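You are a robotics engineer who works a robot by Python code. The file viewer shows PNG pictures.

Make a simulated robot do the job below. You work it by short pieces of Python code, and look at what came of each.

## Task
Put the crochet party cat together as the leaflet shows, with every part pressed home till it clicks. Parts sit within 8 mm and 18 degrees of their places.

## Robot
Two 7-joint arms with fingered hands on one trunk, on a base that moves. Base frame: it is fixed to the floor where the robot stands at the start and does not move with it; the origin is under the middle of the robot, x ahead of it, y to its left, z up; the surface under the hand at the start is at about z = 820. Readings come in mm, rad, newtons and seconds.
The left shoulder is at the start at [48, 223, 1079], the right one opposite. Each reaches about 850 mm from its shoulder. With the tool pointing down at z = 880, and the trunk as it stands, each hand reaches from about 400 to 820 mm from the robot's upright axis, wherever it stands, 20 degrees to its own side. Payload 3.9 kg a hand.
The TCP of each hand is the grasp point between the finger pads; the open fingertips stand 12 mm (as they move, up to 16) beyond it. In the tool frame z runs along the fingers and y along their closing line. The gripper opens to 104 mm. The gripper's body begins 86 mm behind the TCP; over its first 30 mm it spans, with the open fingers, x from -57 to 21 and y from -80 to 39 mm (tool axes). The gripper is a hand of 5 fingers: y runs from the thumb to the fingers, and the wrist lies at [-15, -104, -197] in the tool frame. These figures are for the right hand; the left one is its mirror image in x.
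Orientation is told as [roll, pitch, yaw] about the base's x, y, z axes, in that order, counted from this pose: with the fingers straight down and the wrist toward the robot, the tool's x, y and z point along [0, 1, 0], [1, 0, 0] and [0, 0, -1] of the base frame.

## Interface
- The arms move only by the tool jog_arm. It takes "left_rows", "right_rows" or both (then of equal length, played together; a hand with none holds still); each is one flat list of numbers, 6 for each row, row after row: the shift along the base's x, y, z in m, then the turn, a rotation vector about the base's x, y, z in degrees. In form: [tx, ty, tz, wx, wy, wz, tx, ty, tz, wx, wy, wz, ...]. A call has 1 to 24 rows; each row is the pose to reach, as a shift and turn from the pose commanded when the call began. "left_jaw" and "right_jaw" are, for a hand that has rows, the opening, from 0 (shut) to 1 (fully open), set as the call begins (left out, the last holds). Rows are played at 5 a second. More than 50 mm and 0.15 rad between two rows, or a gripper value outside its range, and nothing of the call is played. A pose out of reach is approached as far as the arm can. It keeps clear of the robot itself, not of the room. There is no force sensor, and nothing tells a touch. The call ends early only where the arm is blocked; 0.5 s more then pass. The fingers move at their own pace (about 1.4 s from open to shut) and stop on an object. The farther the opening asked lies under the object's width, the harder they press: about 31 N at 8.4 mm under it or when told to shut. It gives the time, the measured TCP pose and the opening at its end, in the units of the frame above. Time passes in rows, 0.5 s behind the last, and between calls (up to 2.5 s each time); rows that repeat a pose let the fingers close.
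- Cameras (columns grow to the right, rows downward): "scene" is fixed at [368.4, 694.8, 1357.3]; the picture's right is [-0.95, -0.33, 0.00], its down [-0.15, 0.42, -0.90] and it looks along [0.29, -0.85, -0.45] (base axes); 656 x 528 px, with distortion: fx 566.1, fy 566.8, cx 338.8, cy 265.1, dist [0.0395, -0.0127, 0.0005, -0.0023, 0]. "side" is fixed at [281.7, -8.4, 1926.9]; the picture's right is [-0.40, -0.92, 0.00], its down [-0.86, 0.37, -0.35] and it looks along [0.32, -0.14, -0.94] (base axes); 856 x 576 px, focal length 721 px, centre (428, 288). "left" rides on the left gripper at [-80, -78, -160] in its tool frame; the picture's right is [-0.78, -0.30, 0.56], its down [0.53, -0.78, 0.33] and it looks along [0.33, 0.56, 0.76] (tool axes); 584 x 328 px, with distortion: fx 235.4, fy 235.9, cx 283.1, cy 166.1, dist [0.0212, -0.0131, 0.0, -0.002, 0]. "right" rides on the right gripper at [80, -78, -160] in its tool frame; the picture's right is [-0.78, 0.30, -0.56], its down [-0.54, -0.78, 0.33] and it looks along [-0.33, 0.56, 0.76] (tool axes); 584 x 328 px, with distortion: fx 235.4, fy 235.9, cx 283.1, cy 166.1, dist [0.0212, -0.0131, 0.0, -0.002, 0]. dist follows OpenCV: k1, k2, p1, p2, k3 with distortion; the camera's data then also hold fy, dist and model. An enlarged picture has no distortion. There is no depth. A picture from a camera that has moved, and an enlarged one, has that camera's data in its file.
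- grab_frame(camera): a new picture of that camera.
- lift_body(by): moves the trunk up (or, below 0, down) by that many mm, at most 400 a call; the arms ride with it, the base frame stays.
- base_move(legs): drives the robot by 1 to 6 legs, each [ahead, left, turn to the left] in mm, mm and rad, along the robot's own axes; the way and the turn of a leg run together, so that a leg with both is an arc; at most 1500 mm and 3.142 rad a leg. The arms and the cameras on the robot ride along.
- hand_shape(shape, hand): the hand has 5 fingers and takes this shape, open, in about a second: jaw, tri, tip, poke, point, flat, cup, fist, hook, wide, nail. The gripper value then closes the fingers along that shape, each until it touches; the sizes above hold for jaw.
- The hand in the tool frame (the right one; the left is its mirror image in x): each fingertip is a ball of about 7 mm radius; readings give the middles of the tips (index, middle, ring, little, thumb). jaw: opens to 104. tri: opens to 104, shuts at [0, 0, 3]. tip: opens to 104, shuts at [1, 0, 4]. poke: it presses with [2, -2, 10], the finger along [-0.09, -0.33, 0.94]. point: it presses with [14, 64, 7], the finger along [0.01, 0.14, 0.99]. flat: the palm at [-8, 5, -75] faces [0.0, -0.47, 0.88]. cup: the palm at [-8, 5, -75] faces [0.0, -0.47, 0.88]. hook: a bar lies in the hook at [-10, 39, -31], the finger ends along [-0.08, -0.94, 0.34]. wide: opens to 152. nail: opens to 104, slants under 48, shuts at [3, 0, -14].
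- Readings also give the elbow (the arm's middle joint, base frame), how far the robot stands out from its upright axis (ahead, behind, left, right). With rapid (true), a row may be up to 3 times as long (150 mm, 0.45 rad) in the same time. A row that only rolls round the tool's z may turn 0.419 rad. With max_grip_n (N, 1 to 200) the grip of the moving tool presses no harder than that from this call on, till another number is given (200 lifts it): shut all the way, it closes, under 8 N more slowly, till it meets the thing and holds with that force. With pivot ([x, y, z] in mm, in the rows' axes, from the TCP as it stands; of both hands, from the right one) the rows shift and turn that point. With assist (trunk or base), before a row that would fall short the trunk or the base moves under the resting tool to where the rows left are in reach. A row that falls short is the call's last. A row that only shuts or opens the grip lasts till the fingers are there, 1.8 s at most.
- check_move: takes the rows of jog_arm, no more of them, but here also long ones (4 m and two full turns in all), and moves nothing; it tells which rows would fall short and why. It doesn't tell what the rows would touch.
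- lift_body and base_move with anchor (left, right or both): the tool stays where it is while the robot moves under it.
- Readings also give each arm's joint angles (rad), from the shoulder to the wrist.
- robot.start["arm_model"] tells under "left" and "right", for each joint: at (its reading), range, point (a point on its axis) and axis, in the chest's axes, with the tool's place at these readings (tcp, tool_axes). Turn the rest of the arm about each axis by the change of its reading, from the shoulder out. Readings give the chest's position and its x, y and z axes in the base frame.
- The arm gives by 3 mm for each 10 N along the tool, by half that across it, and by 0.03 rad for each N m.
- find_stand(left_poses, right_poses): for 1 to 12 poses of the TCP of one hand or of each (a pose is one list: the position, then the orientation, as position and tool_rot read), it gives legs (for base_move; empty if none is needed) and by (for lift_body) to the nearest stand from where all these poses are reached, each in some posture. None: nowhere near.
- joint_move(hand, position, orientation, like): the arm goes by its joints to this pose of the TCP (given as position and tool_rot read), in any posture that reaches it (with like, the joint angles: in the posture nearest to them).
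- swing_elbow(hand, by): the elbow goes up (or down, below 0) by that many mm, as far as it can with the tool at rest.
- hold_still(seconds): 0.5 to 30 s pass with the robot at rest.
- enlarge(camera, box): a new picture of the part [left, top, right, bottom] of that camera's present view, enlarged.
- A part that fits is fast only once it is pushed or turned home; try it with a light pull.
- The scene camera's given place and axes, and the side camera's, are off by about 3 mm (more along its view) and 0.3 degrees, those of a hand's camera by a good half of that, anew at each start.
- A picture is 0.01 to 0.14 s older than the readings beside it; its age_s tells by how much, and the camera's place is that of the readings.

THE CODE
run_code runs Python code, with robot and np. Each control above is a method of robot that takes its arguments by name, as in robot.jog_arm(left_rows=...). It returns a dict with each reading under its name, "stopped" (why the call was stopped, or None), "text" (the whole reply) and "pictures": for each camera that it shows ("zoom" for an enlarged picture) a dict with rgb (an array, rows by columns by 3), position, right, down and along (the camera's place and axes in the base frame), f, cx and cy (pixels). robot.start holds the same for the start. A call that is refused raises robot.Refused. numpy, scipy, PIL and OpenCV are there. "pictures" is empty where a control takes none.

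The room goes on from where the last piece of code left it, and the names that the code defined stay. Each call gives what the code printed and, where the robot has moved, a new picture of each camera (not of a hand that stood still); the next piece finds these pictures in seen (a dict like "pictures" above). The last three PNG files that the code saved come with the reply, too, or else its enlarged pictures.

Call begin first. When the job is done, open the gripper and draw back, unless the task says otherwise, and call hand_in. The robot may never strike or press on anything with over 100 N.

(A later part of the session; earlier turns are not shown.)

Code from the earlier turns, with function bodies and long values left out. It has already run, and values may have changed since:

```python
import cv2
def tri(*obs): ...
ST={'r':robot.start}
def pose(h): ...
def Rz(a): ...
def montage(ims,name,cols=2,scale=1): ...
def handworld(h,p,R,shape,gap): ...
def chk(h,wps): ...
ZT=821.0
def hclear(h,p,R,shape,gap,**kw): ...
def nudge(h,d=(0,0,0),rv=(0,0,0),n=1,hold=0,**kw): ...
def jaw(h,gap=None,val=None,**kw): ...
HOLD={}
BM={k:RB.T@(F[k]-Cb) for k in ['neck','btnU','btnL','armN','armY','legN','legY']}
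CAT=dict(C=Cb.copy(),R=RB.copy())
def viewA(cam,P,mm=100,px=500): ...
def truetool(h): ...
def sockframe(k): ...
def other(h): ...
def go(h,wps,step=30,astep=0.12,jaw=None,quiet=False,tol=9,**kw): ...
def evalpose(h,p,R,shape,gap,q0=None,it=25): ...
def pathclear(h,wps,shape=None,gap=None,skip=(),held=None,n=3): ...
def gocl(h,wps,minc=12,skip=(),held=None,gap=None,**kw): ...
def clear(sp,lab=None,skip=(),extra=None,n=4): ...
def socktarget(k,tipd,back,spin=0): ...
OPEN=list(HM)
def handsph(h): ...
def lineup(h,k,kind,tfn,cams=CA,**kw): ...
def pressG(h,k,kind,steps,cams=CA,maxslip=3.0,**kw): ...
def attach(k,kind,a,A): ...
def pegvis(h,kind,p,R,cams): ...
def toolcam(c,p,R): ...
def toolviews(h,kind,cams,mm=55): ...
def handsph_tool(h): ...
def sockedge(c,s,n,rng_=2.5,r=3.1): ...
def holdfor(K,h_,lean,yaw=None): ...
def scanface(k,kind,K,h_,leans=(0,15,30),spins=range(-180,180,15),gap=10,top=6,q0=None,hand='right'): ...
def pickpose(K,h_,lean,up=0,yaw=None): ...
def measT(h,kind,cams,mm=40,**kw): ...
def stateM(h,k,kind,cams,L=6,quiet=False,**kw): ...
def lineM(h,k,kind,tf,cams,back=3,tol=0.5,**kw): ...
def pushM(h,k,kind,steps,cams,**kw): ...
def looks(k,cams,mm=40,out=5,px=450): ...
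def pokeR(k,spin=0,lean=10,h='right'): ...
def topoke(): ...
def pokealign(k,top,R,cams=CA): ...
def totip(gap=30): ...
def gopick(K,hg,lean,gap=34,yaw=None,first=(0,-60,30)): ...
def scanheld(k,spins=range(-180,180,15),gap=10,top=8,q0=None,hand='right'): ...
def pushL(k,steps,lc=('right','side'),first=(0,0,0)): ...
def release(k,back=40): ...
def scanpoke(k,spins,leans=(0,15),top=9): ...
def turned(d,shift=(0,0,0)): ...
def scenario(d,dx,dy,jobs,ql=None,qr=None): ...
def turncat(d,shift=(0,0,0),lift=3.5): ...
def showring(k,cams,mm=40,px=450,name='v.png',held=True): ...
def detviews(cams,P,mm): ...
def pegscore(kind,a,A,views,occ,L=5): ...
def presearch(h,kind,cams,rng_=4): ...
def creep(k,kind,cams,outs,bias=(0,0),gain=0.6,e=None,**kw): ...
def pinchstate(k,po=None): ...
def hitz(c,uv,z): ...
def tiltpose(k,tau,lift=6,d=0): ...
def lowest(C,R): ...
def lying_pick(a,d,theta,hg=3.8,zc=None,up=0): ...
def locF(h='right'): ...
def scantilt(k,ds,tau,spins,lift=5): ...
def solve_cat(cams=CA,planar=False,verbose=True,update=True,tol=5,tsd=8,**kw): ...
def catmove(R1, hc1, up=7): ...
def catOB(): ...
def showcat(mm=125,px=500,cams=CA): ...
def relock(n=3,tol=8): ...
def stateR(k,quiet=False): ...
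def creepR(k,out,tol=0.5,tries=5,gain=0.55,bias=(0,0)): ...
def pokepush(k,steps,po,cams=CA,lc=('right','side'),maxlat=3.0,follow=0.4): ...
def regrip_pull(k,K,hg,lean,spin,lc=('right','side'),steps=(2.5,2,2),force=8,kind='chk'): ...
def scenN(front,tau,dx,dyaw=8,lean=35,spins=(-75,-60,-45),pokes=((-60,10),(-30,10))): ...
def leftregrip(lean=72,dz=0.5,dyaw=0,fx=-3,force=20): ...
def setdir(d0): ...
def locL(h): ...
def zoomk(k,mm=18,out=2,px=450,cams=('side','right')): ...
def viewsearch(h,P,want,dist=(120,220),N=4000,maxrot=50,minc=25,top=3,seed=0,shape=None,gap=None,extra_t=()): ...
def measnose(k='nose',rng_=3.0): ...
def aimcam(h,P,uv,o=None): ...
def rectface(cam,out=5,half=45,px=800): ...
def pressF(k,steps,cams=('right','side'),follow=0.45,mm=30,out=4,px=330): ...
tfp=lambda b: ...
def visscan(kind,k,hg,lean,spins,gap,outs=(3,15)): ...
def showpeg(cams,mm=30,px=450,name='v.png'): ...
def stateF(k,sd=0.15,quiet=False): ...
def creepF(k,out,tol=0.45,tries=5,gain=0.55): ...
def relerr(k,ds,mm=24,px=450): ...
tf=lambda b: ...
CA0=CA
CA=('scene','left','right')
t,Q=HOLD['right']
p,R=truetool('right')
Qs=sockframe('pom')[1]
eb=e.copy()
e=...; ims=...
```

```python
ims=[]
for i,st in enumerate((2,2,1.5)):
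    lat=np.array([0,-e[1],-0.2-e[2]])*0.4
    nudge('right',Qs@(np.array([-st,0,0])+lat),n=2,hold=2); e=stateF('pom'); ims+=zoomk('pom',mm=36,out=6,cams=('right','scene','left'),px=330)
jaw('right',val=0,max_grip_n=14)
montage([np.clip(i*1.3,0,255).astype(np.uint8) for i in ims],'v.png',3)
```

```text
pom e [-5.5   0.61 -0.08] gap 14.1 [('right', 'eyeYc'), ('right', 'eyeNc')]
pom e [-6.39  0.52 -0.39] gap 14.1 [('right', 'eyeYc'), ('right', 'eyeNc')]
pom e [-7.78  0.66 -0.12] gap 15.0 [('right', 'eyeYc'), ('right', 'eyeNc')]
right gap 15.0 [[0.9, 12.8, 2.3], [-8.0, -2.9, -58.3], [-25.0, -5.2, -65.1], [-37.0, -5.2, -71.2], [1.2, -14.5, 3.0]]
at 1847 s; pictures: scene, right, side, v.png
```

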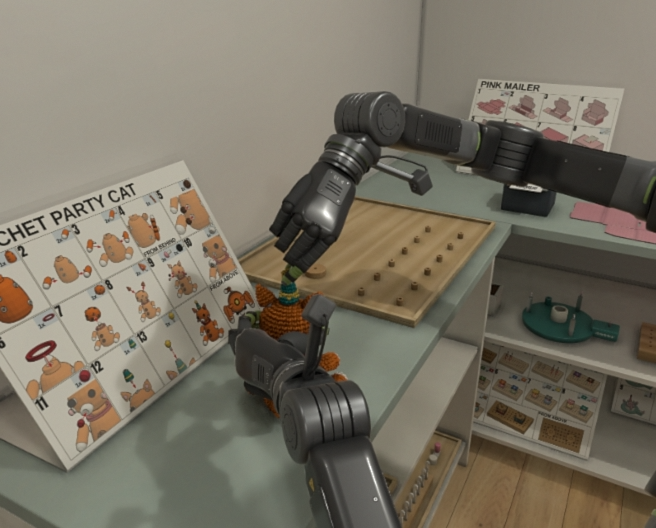

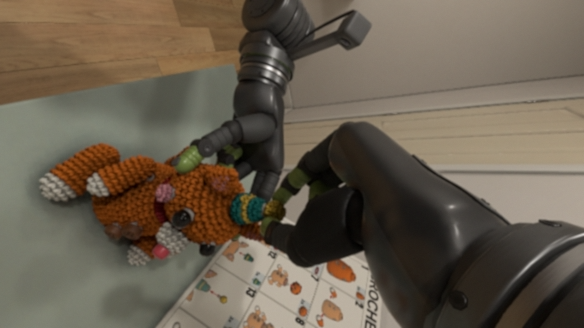

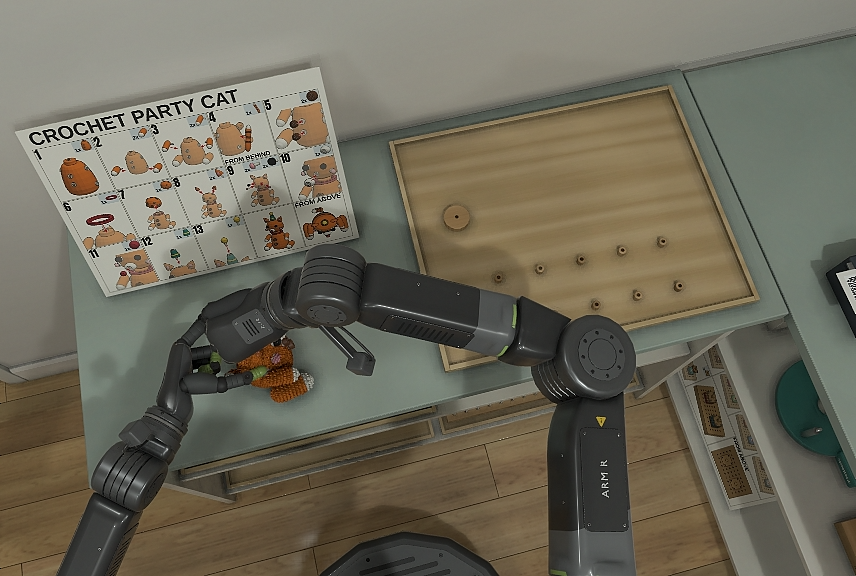

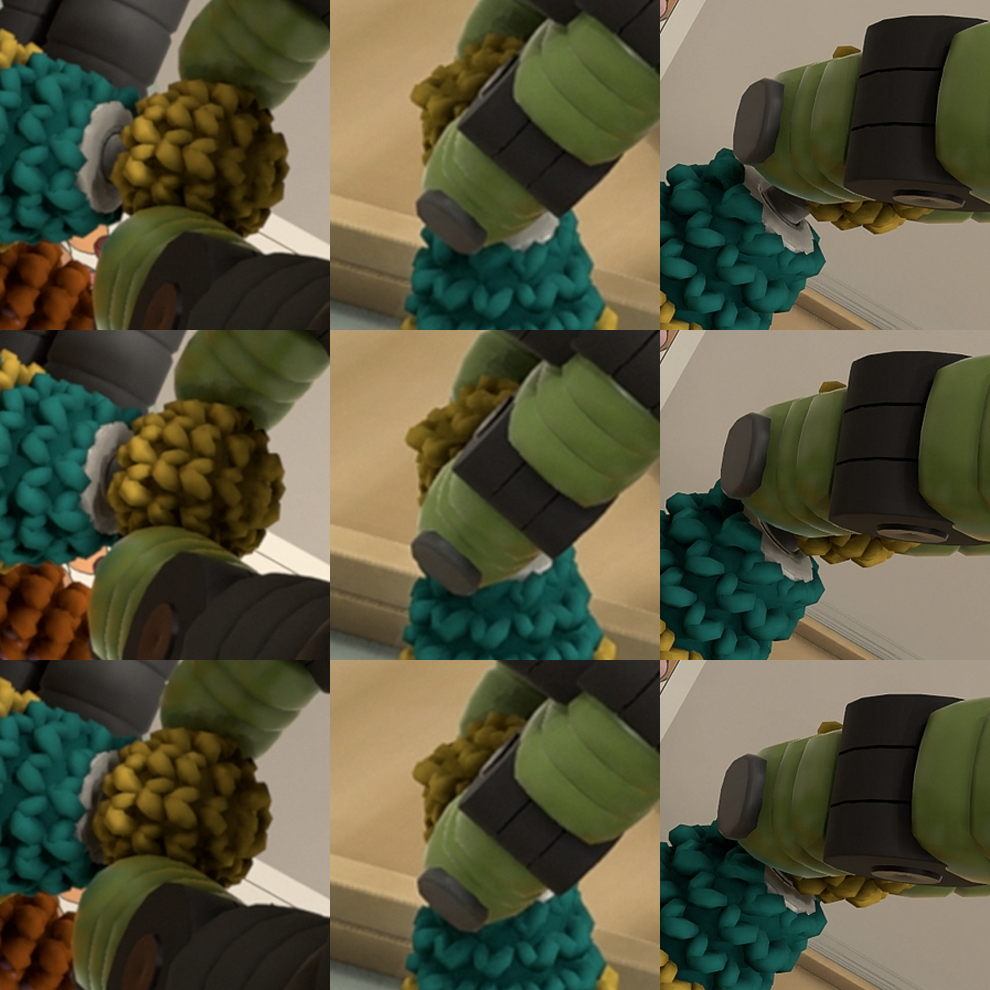

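```python
ims=[]; tot=0
for st in (2,2,2,2):
    nudge('right',Qs@np.array([-st,0,0]),n=2,hold=2); tot+=st; e=stateF('pom'); print(tot,ST['r']['right_fingertips'][0],ST['r']['right_fingertips'][4]); ims+=zoomk('pom',mm=40,out=6,cams=('right','scene'),px=330)
    if e[0]<-11.8 or ST['r']['right_finger_gap']<12: print('slip'); break
montage([np.clip(i*1.3,0,255).astype(np.uint8) for i in ims],'v.png',4)
```

```text
pom e [-8.62  0.32 -0.48] gap 15.0 [('right', 'eyeYc'), ('right', 'eyeNc')]
2 [0.4, 12.8, 3.7] [-0.3, -14.4, 2.8]
pom e [-9.02  0.3  -0.45] gap 15.0 [('right', 'eyeYc'), ('right', 'eyeNc')]
4 [0.4, 12.8, 3.7] [-0.3, -14.4, 2.8]
pom e [-10.     0.07  -0.46] gap 14.9 [('right', 'eyeYc'), ('right', 'eyeNc')]
6 [0.4, 12.8, 3.7] [0.5, -14.0, 1.7]
pom e [-10.7   -0.23  -0.65] gap 15.0 [('right', 'eyeYc'), ('right', 'eyeNc')]
8 [0.4, 12.8, 3.7] [0.5, -14.0, 1.7]
at 1851 s; pictures: scene, side, v.png
```

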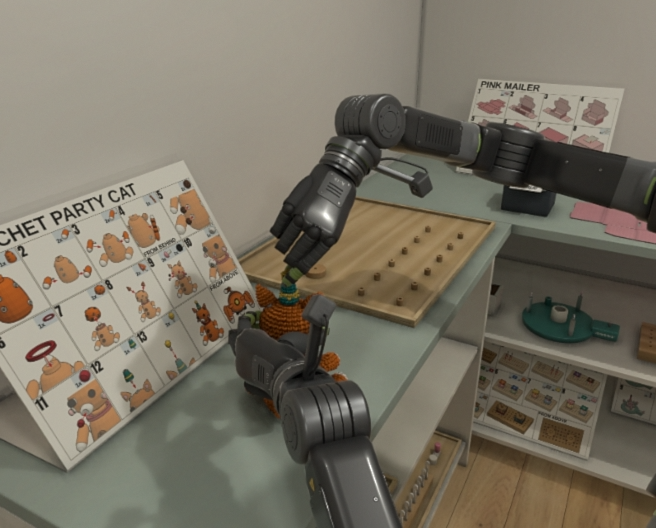

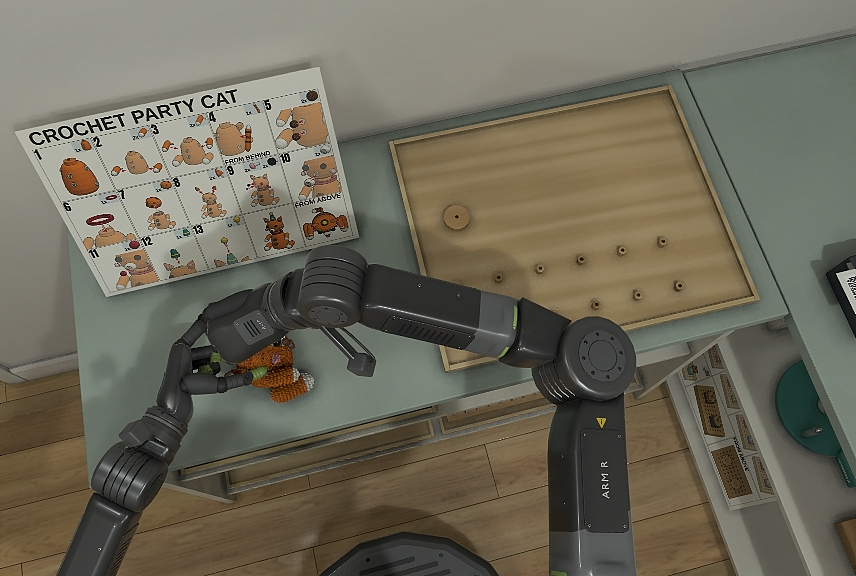

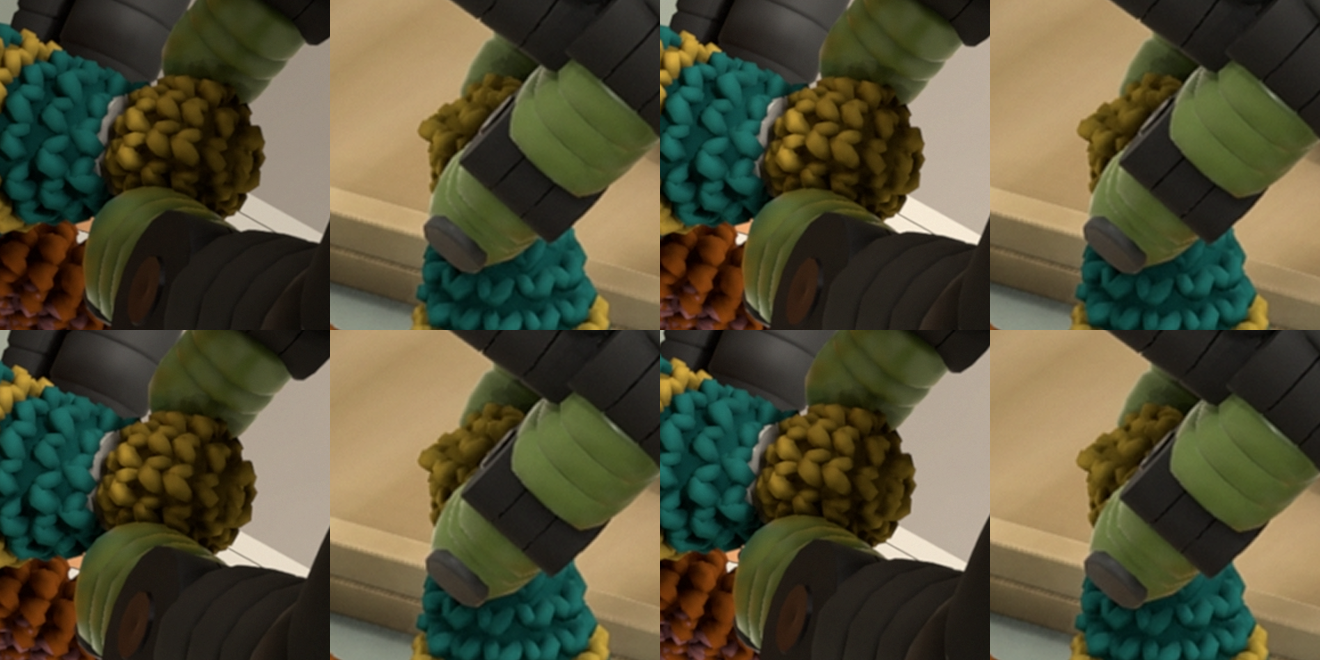

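```python
ims=[]; tot=0
for st in (6,2,2,2):
    nudge('right',Qs@np.array([st,0,0]),n=max(2,int(st/1.5)),hold=2); tot+=st; e=stateF('pom',sd=1.5); print(tot,ST['r']['right_position'],ST['r']['left_position']); ims+=zoomk('pom',mm=50,out=0,cams=('right','scene'),px=330)
montage([np.clip(i*1.4,0,255).astype(np.uint8) for i in ims],'v.png',4)
```

```text
pom e [-9.64  0.93  0.07] gap 15.0 [('right', 'eyeYc'), ('right', 'eyeNc')]
6 [633.2, 108.0, 1028.3] [634.8, 114.7, 952.6]
pom e [-8.81  0.52  0.29] gap 15.0 [('right', 'eyeYc'), ('right', 'eyeNc')]
8 [633.3, 108.5, 1028.5] [634.8, 114.9, 952.5]
pom e [-7.67  0.86 -0.26] gap 14.7 [('right', 'eyeYc'), ('right', 'eyeNc')]
10 [634.6, 107.9, 1029.1] [634.6, 114.6, 952.6]
pom e [-6.85  0.14 -0.47] gap 14.7 [('right', 'eyeYc'), ('right', 'eyeNc')]
12 [633.9, 107.5, 1030.4] [634.7, 114.9, 953.0]
at 1855 s; pictures: scene, right, side, v.png
```

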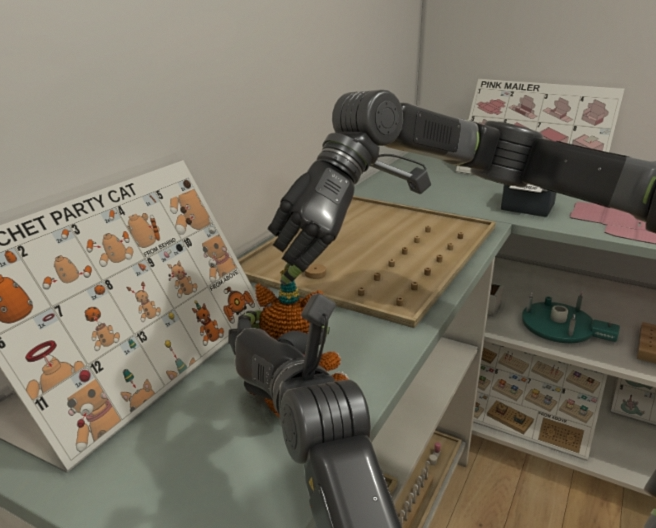

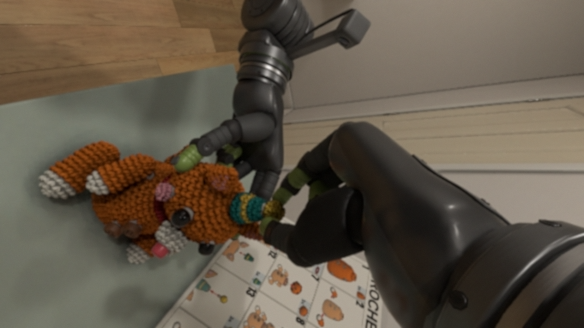

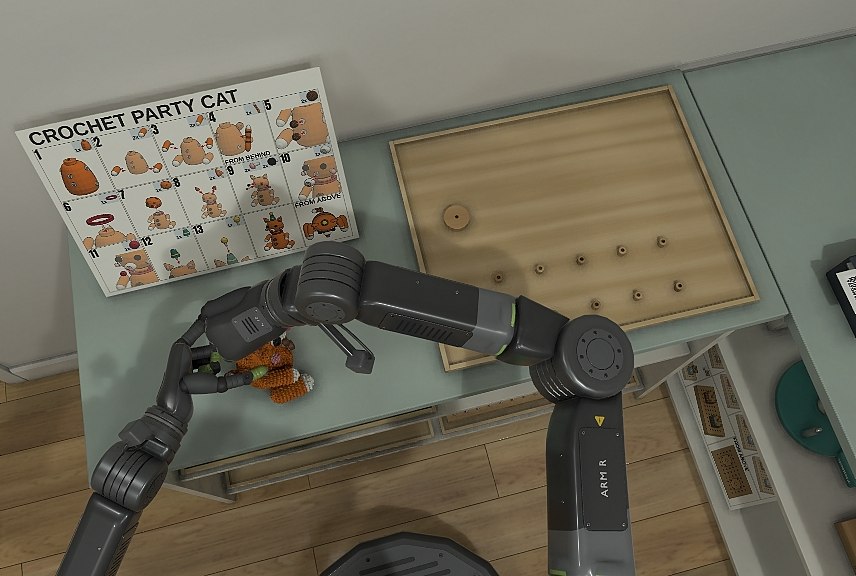

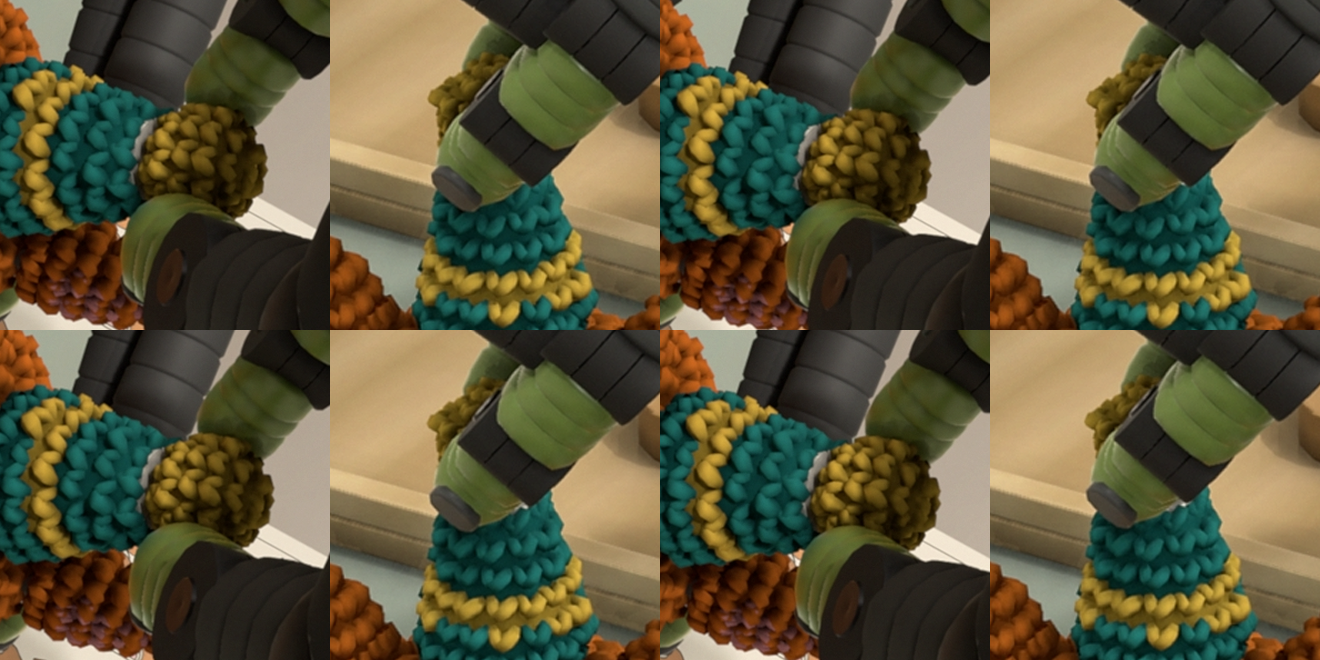

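```python
nudge('right',Qs@np.array([-3.5,0,0]),n=3,hold=2)
jaw('right',gap=22,max_grip_n=10); jaw('right',gap=32)
p0,Ra=pose('right')
nudge('right',(0,0,14),n=4); nudge('right',np.array([0,0,25.])-Ra[:,2]*20,n=4,hold=1)
attach('pom','pom',*socktarget('pom',9.3,-9.3,0))
p0,Ra=pose('right'); gocl('right',[(p0+[0,-110,0],Ra)],minc=10)
CA=CA0
solve_cat(CA,planar=True); solve_cat(CA,planar=True); showcat(mm=170)
```

```text
right gap 22.0 [[0.6, 18.1, 4.5], [-7.6, -3.9, -52.9], [-24.3, -6.6, -60.0], [-37.3, -7.3, -64.8], [-0.1, -19.3, 3.3]]
right gap 31.6 [[-0.7, 22.6, 4.1], [-9.2, -4.7, -48.3], [-25.2, -7.2, -55.3], [-36.3, -8.2, -63.5], [0.1, -24.1, 2.8]]
clear [(44.3, 'body', 'itip', 0), (114.2, 'other', 'itip', 0), (244.0, 'rim', 'arm', 5)]
right at [ 623.9   -5.9 1085.4] err [-1.7  0.6  0.8] [-0.11 -0.03  0.  ] gap 32.0 q [ 1.76  0.57 -1.15  1.52  1.93 -1.24 -1.18]
obj 0 [633.87 108.72 820.98] yaw -85.7 tilt [ 0. -0.] moved [-0.77  0.76  0.08] {'side': ['eyeYc', 'eyeNc'], 'scene': [], 'left': [], 'right': ['eyeYc', 'eyeNc']}
rms 0.12
obj 0 [634.11 108.68 820.99] yaw -85.9 tilt [ 0. -0.] moved [ 0.24 -0.04  0.01] {'side': ['eyeYc', 'eyeNc'], 'scene': [], 'left': [], 'right': ['eyeYc', 'eyeNc']}
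rms 0.05
at 1862 s; pictures: scene, right, side, v.png
```

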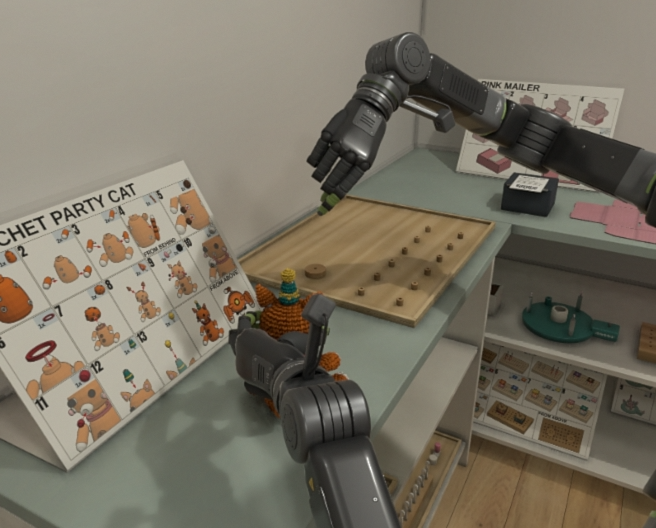

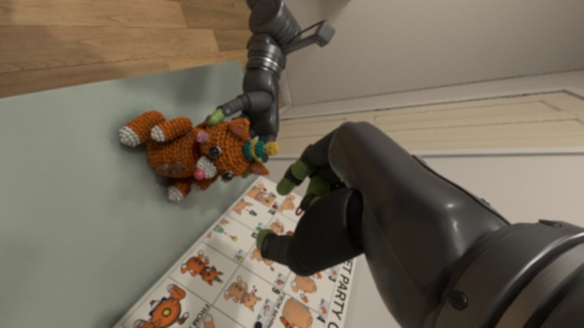

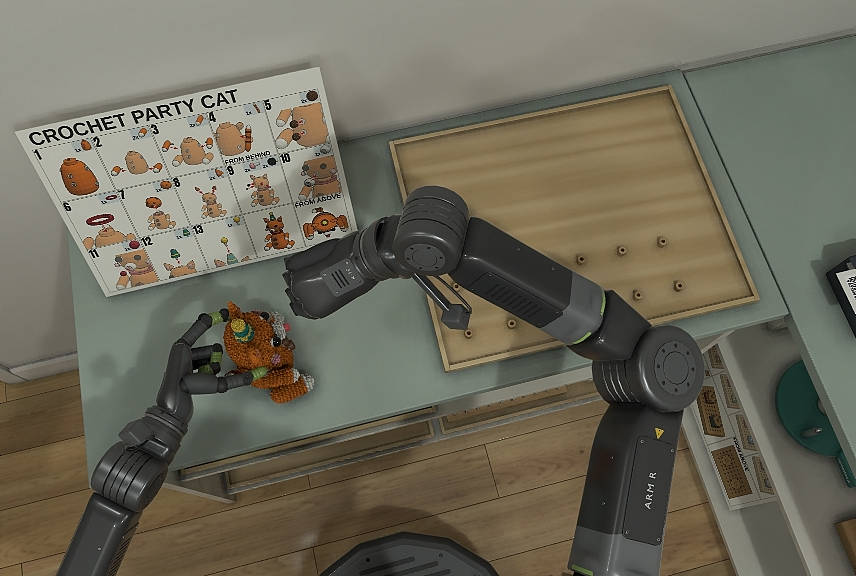

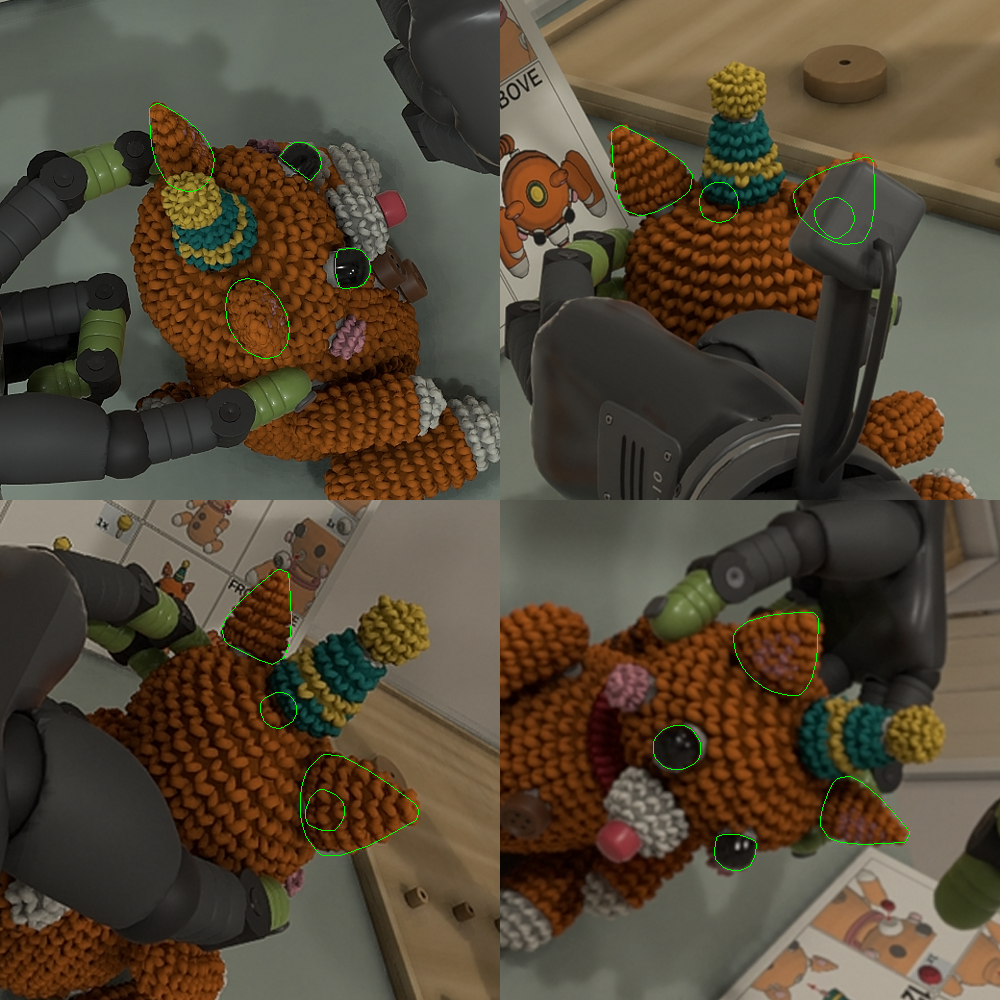

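```python
catOB()
pl,Rl=pose('left'); C0=CAT['C'].copy()
for d in (-10,-20,-30):
    sh=np.array([654.5,88.8,ZT])-C0; sh[2]=0
    wps=[(C0+sh*t+Rz(d*t)@(pl-C0)+[0,0,3.5],Rz(d*t)@Rl) for t in np.linspace(0,1,4)]
    print(d,pathclear('left',wps,skip=('body',)),chk('left',wps),evalpose('left',*wps[-1],'tri',80,q0=ST['r']['left_joint angles'])[:3])
for lean in (25,36):
  for sp in (90,105,120):
    t,Q=holdfor('hat',11,lean); a,A=socktarget('hat',9.3,-9.3,sp); R=A@Q.T; p=a-R@t
    s_,l_=handworld('right',p,R,'tip',22); far=np.array([x not in('itip','ttip') for x in l_])
    print(lean,sp,clear(s_[far],[x for x,f in zip(l_,far) if f],n=1),hclear('right',p,R,'tip',40,n=1))
```

```text
-10 [(94.0, 'table', 'curl', 0), (135.6, 'other', 'ttip', 3), (146.1, 'leaflet', 'mtip', 3)] every row is in reach (array([ 0.8 ,  0.75, -0.69,  1.85,  1.25, -0.52,  1.19]), np.float64(0.0001249223668483025), np.float64(0.6627238629508185))
-20 [(94.0, 'table', 'curl', 0), (139.6, 'other', 'ttip', 3), (143.3, 'leaflet', 'curl', 3)] every row is in reach (array([ 0.85,  0.71, -0.68,  1.69,  1.7 , -0.64,  0.73]), np.float64(0.0023275843201688348), np.float64(0.8186013243483294))
-30 [(83.1, 'table', 'arm', 6), (129.0, 'leaflet', 'palm', 6), (137.7, 'other', 'itip', 6)] every row is in reach (array([ 0.88,  0.59, -0.58,  1.52,  1.86, -0.9 ,  0.47]), np.float64(0.006177077379630097), np.float64(0.9943186008566118))
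25 90 [(3.7, 'body', 'curl')] [(3.7, 'body', 'curl')]
25 105 [(3.9, 'body', 'curl')] [(3.9, 'body', 'curl')]
25 120 [(3.7, 'body', 'curl')] [(3.7, 'body', 'curl')]
36 90 [(7.2, 'body', 'curl')] [(7.2, 'body', 'curl')]
36 105 [(7.1, 'body', 'curl')] [(7.1, 'body', 'curl')]
36 120 [(7.1, 'body', 'curl')] [(7.1, 'body', 'curl')]
at 1862 s; pictures: scene, side
```

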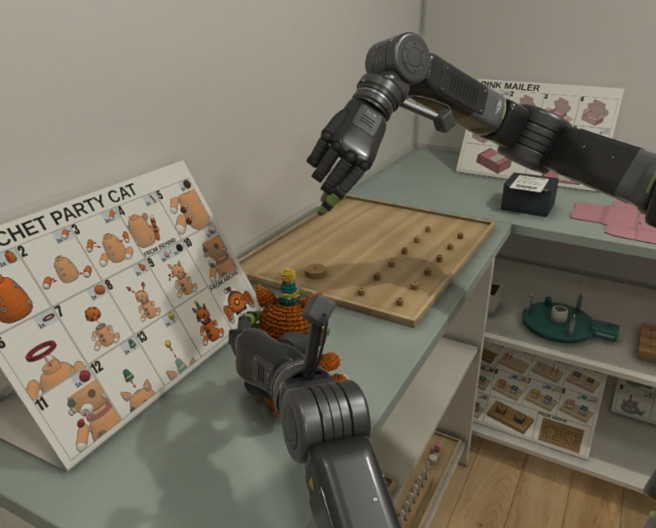

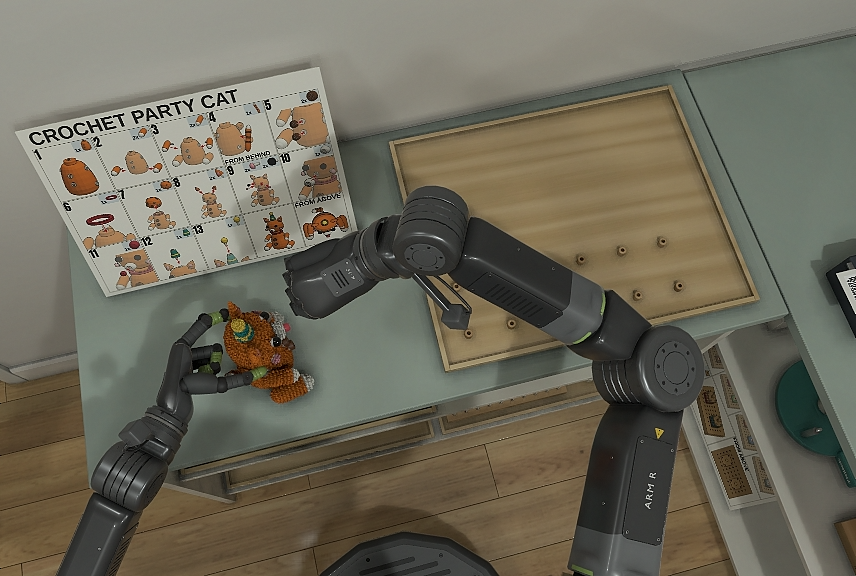

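```python
jaw('left',val=0,max_grip_n=20)
pl,Rl=pose('left'); C0=CAT['C'].copy(); sh=np.array([652.5,90,ZT])-C0; sh[2]=0; d=-30; lift=3.5
wps=[(C0+sh*t+Rz(d*t)@(pl-C0)+[0,0,lift],Rz(d*t)@Rl) for t in np.linspace(0,1,7)]
print(pathclear('left',wps,skip=('body',))); assert chk('left',wps).startswith('every row')
nudge('left',(0,0,lift),n=3); go('left',wps[1:],step=8,astep=0.045)
p1=pose('left')[0]; nudge('left',(0,0,pl[2]-p1[2]-0.2),n=3,hold=2)
jaw('left',gap=80,max_grip_n=10); jaw('left',gap=96); nudge('left',(0,0,0),n=2)
CAT.update(C=C0+sh,R=Rz(d)@CAT['R']); catOB()
def pomtri(cams=('side','scene')):
    P=CAT['C']+CAT['R']@(BM['pom']+[0,0,8.3]); ob=[]
    for cam in cams:
        c=viewA(cam,P,50,400); hsv=cv2.cvtColor(np.ascontiguousarray(c['rgb']),cv2.COLOR_RGB2HSV); m=((hsv[...,0]>19)&(hsv[...,0]<34)&(hsv[...,1]>160)&(hsv[...,2]>45)).astype(np.uint8)
        m=cv2.morphologyEx(m,cv2.MORPH_CLOSE,np.ones((9,9),np.uint8)); dt=cv2.distanceTransform(m,cv2.DIST_L2,5); dt=cv2.GaussianBlur(dt,(0,0),4); y,x=np.unravel_index(dt.argmax(),dt.shape); ob.append((c,np.array([x,y],float))); print(cam,dt.max()/8)
    return tri(*ob)
print(pomtri(),CAT['C']); showcat(mm=170)
```

```text
left gap 76.3 [[-9.1, 44.3, 4.1], [9.8, 44.2, 4.2], [25.2, -5.3, -65.2], [35.7, -5.8, -70.5], [-0.3, -46.2, 3.0]]
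[(83.0, 'table', 'arm', 6), (130.6, 'leaflet', 'palm', 6), (136.8, 'other', 'itip', 6)]
left at [654.3  93.5 958.8] err [ 0.97  0.11 -3.6 ] [ 0.28 -0.07 -0.44] gap 76.7 q [ 0.89  0.64 -0.64  1.54  1.92 -0.84  0.46]
left gap 80.0 [[-10.5, 46.5, 3.8], [8.5, 45.7, 4.1], [25.2, -5.3, -65.2], [35.7, -5.8, -70.5], [0.3, -48.4, 3.2]]
left gap 96.0 [[-8.1, 55.2, 3.9], [9.0, 55.1, 4.0], [24.9, -7.5, -56.0], [35.8, -8.4, -62.1], [0.2, -56.7, 3.1]]
side 8.065815
scene 8.041485
(array([ 653.67,   93.62, 1024.08]), [0.21, 0.21]) [652.5   90.   820.99]
at 1871 s; pictures: scene, left, side, v.png
```

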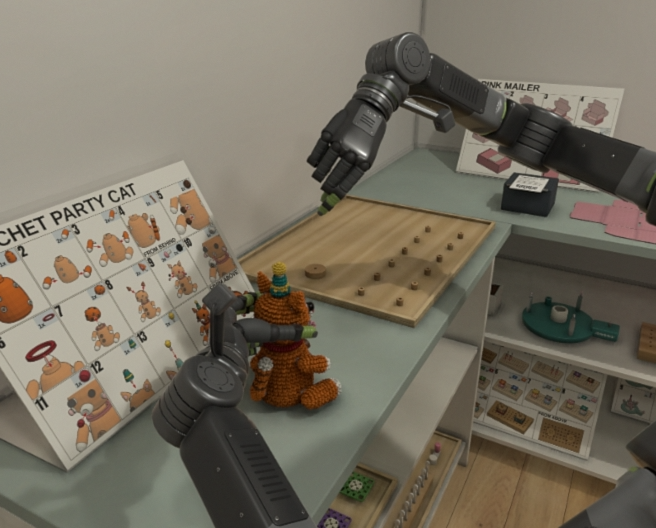

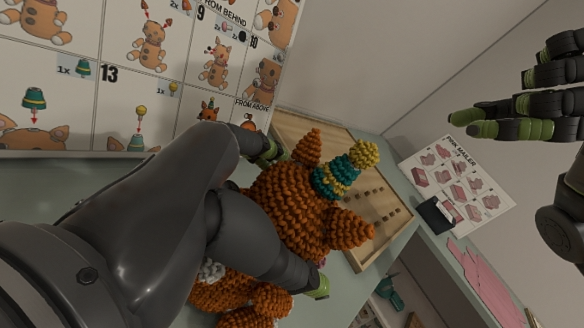

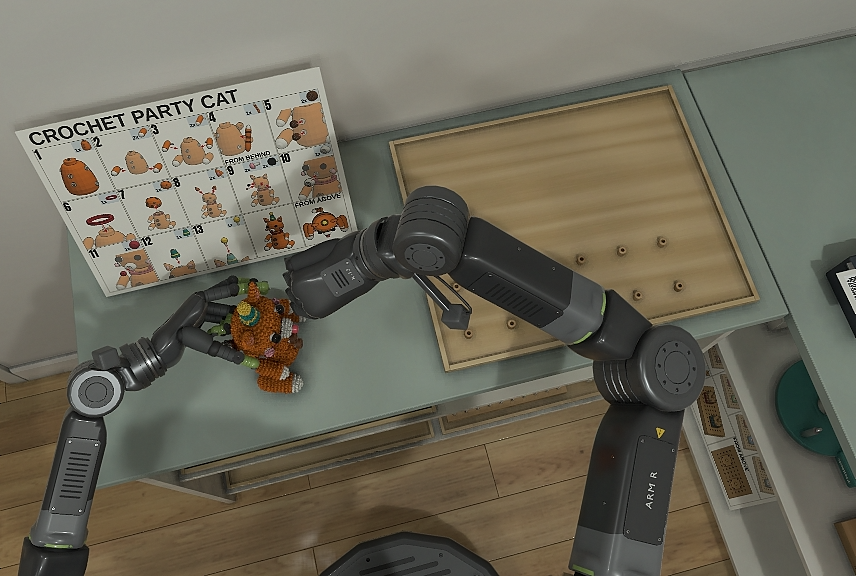

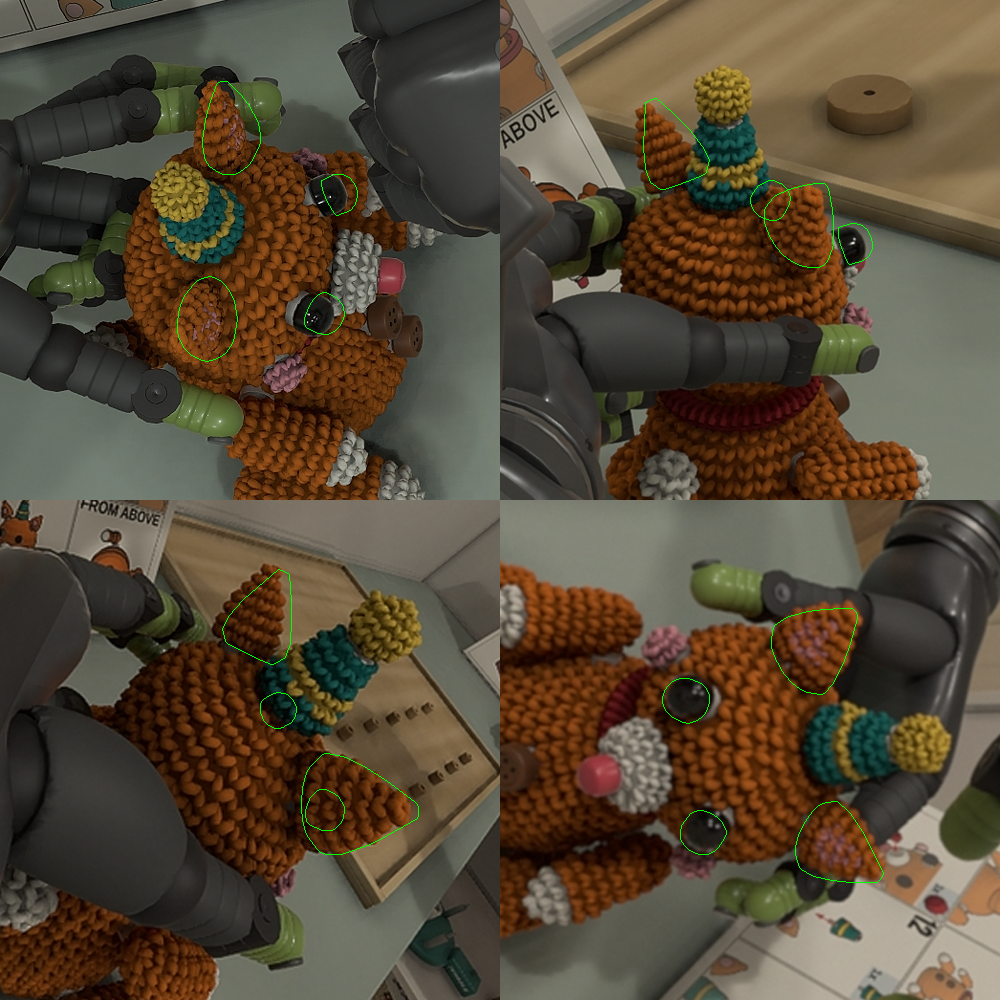

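```python
P,_=pomtri(); CAT['C']=np.array([P[0],P[1],ZT]); CAT['R']=Rz(-114.5)
for i in range(2): solve_cat(('side','right'),planar=True)
catOB()
pl,Rl=pose('left'); print(hclear('left',pl,Rl,'tri',96))
w1=(pl-Rl[:,2]*80,Rl); Rl2=Rz(35)@Rl; w2=(np.array([560,290,1010.]),Rl2)
print(pathclear('left',[w1]),pathclear('left',[w1,w2],skip=('body',)),chk('left',[w1,w2]))
```

```text
side 8.0733385
scene 8.031731
obj 0 [653.46  93.64 821.  ] yaw -115.8 tilt [-0.  0.] moved [-0.2  -0.08  0.  ] {'side': ['eyeYc', 'eyeNc'], 'right': ['eyeYc', 'eyeNc']}
rms 0.06
obj 0 [653.48  93.59 821.  ] yaw -115.7 tilt [-0.  0.] moved [ 0.01 -0.05 -0.01] {'side': ['eyeYc', 'eyeNc'], 'right': ['eyeYc', 'eyeNc']}
rms 0.03
[(4.7, 'body', 'ttip'), (89.0, 'table', 'curl'), (128.0, 'leaflet', 'palm'), (254.3, 'rim', 'mtip')]
[(6.6, 'body', 'ttip', 0), (82.6, 'table', 'arm', 0), (117.9, 'leaflet', 'palm', 4)] [(82.6, 'table', 'arm', 0), (117.9, 'leaflet', 'palm', 4), (148.2, 'other', 'itip', 0)] every row is in reach
at 1871 s; pictures: scene, side, 7964_zoom.png, 7965_zoom.png, 7966_zoom.png
```

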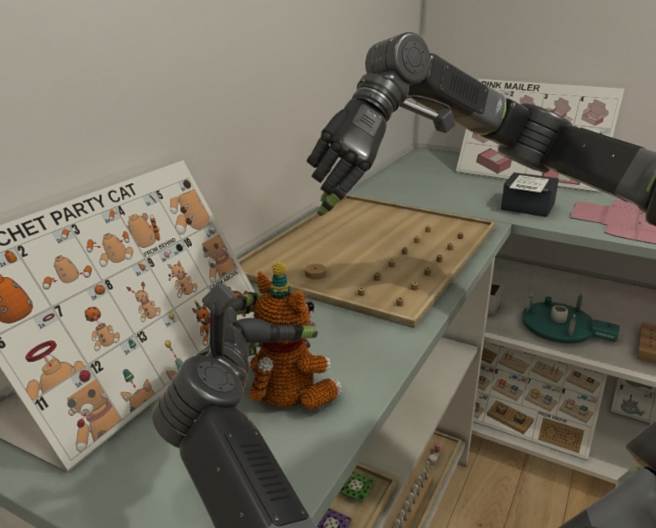

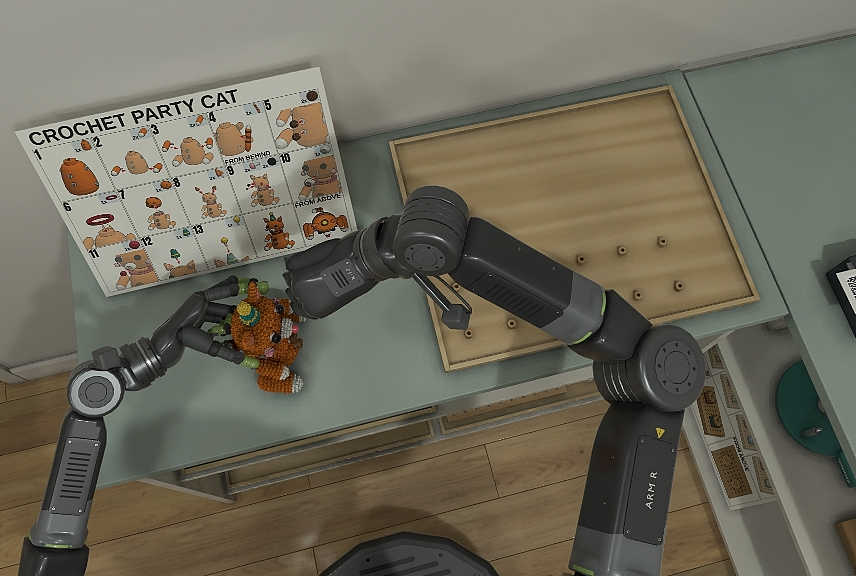

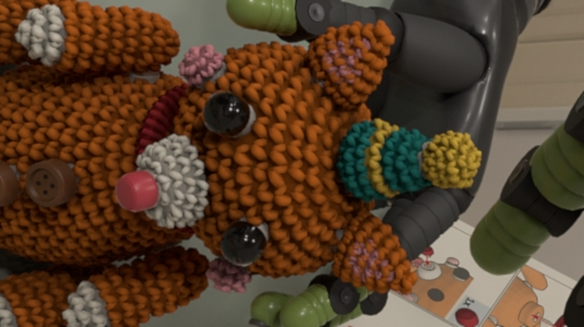

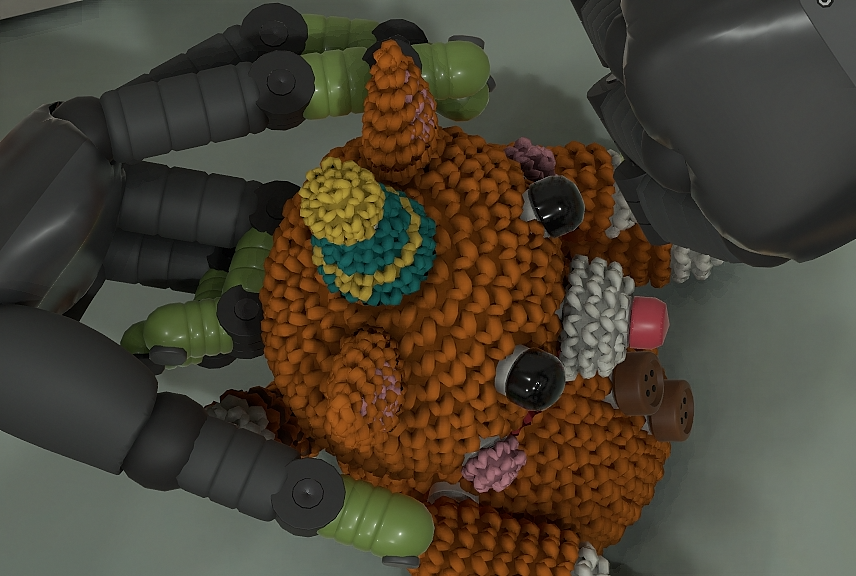

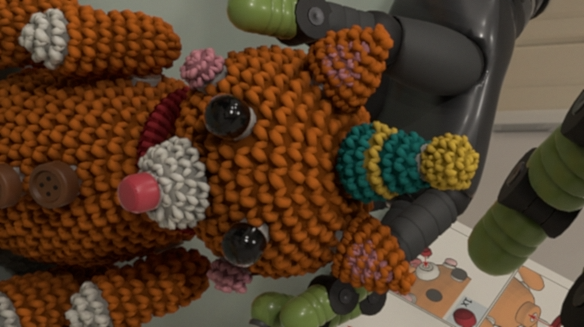

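```python
nudge('left',-Rl[:,2]*50,n=12); gocl('left',[w1,w2],minc=10)
print(pomtri(),CAT['C'])
def hatpose(sp,lean=40,hg=11,up=0,d=0):
    t,Q=holdfor('hat',hg,lean); a,A=socktarget('hat',9.3,-9.3,sp+d); R=A@Q.T; return a-R@t+[0,0,up],R
for lean in (36,42):
  for sp in (110,120,128):
    p,R=hatpose(sp,lean); s_,l_=handworld('right',p,R,'tip',22); far=np.array([x not in('itip','ttip') for x in l_])
    q=np.array(ST['r']['right_joint angles']); ms=[]
    for d in (0,-20,-40,-60,-73):
        q,e,m,pts=evalpose('right',*hatpose(sp,lean,d=d),'tip',22,q0=q); ms.append((d,round(e,1),round(m,2)))
    print(lean,sp,clear(s_[far],[x for x,f in zip(l_,far) if f],n=1),hclear('right',p,R,'tip',38,n=1),ms,hclear('right',*hatpose(sp,lean,d=-73),'tip',38,skip=('body',),extra={'other':other('right')},n=2))
```

```text
clear [(36.8, 'body', 'ttip', 0), (91.4, 'table', 'arm', 0), (117.9, 'leaflet', 'palm', 1)]
left at [ 561.9  292.1 1008.2] err [-1.9 -2.1  1.8] [-0.08  0.1  -0.07] gap 96.0 q [-0.84  1.36  0.81  2.3   1.53 -0.15  1.27]
side 8.017762
scene 8.102829
(array([ 653.63,   93.75, 1024.1 ]), [0.23, 0.23]) [653.48  93.59 821.  ]
36 110 [(7.0, 'body', 'curl')] [(7.0, 'body', 'curl')] [(0, np.float64(0.0), np.float64(0.78)), (-20, np.float64(0.0), np.float64(0.7)), (-40, np.float64(0.0), np.float64(0.57)), (-60, np.float64(0.0), np.float64(0.41)), (-73, np.float64(0.0), np.float64(0.29))] [(60.0, 'other', 'cam'), (170.6, 'table', 'itip')]
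36 120 [(7.1, 'body', 'curl')] [(7.1, 'body', 'curl')] [(0, np.float64(0.0), np.float64(0.79)), (-20, np.float64(0.0), np.float64(0.74)), (-40, np.float64(0.0), np.float64(0.63)), (-60, np.float64(0.0), np.float64(0.49)), (-73, np.float64(0.0), np.float64(0.38))] [(67.3, 'other', 'cam'), (170.6, 'table', 'itip')]
36 128 [(7.1, 'body', 'curl')] [(6.8, 'body', 'ttip')] [(0, np.float64(0.0), np.float64(0.78)), (-20, np.float64(0.0), np.float64(0.77)), (-40, np.float64(0.0), np.float64(0.68)), (-60, np.float64(0.0), np.float64(0.55)), (-73, np.float64(0.0), np.float64(0.45))] [(81.7, 'other', 'cam'), (170.6, 'table', 'itip')]
42 110 [(9.5, 'body', 'curl')] [(7.2, 'body', 'ttip')] [(0, np.float64(0.0), np.float64(0.77)), (-20, np.float64(0.0), np.float64(0.69)), (-40, np.float64(0.0), np.float64(0.54)), (-60, np.float64(0.0), np.float64(0.36)), (-73, np.float64(0.1), np.float64(0.24))] [(40.1, 'other', 'cam'), (170.6, 'table', 'itip')]
42 120 [(9.4, 'body', 'curl')] [(7.1, 'body', 'ttip')] [(0, np.float64(0.0), np.float64(0.82)), (-20, np.float64(0.0), np.float64(0.74)), (-40, np.float64(0.0), np.float64(0.62)), (-60, np.float64(0.0), np.float64(0.46)), (-73, np.float64(0.0), np.float64(0.33))] [(47.5, 'other', 'cam'), (170.6, 'table', 'itip')]
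42 128 [(7.7, 'body', 'i')] [(6.8, 'body', 'ttip')] [(0, np.float64(0.0), np.float64(0.82)), (-20, np.float64(0.0), np.float64(0.76)), (-40, np.float64(0.0), np.float64(0.67)), (-60, np.float64(0.0), np.float64(0.52)), (-73, np.float64(0.0), np.float64(0.41))] [(64.2, 'other', 'cam'), (170.6, 'table', 'itip')]
at 1877 s; pictures: scene, left, side, 7972_zoom.png, 7973_zoom.png
```

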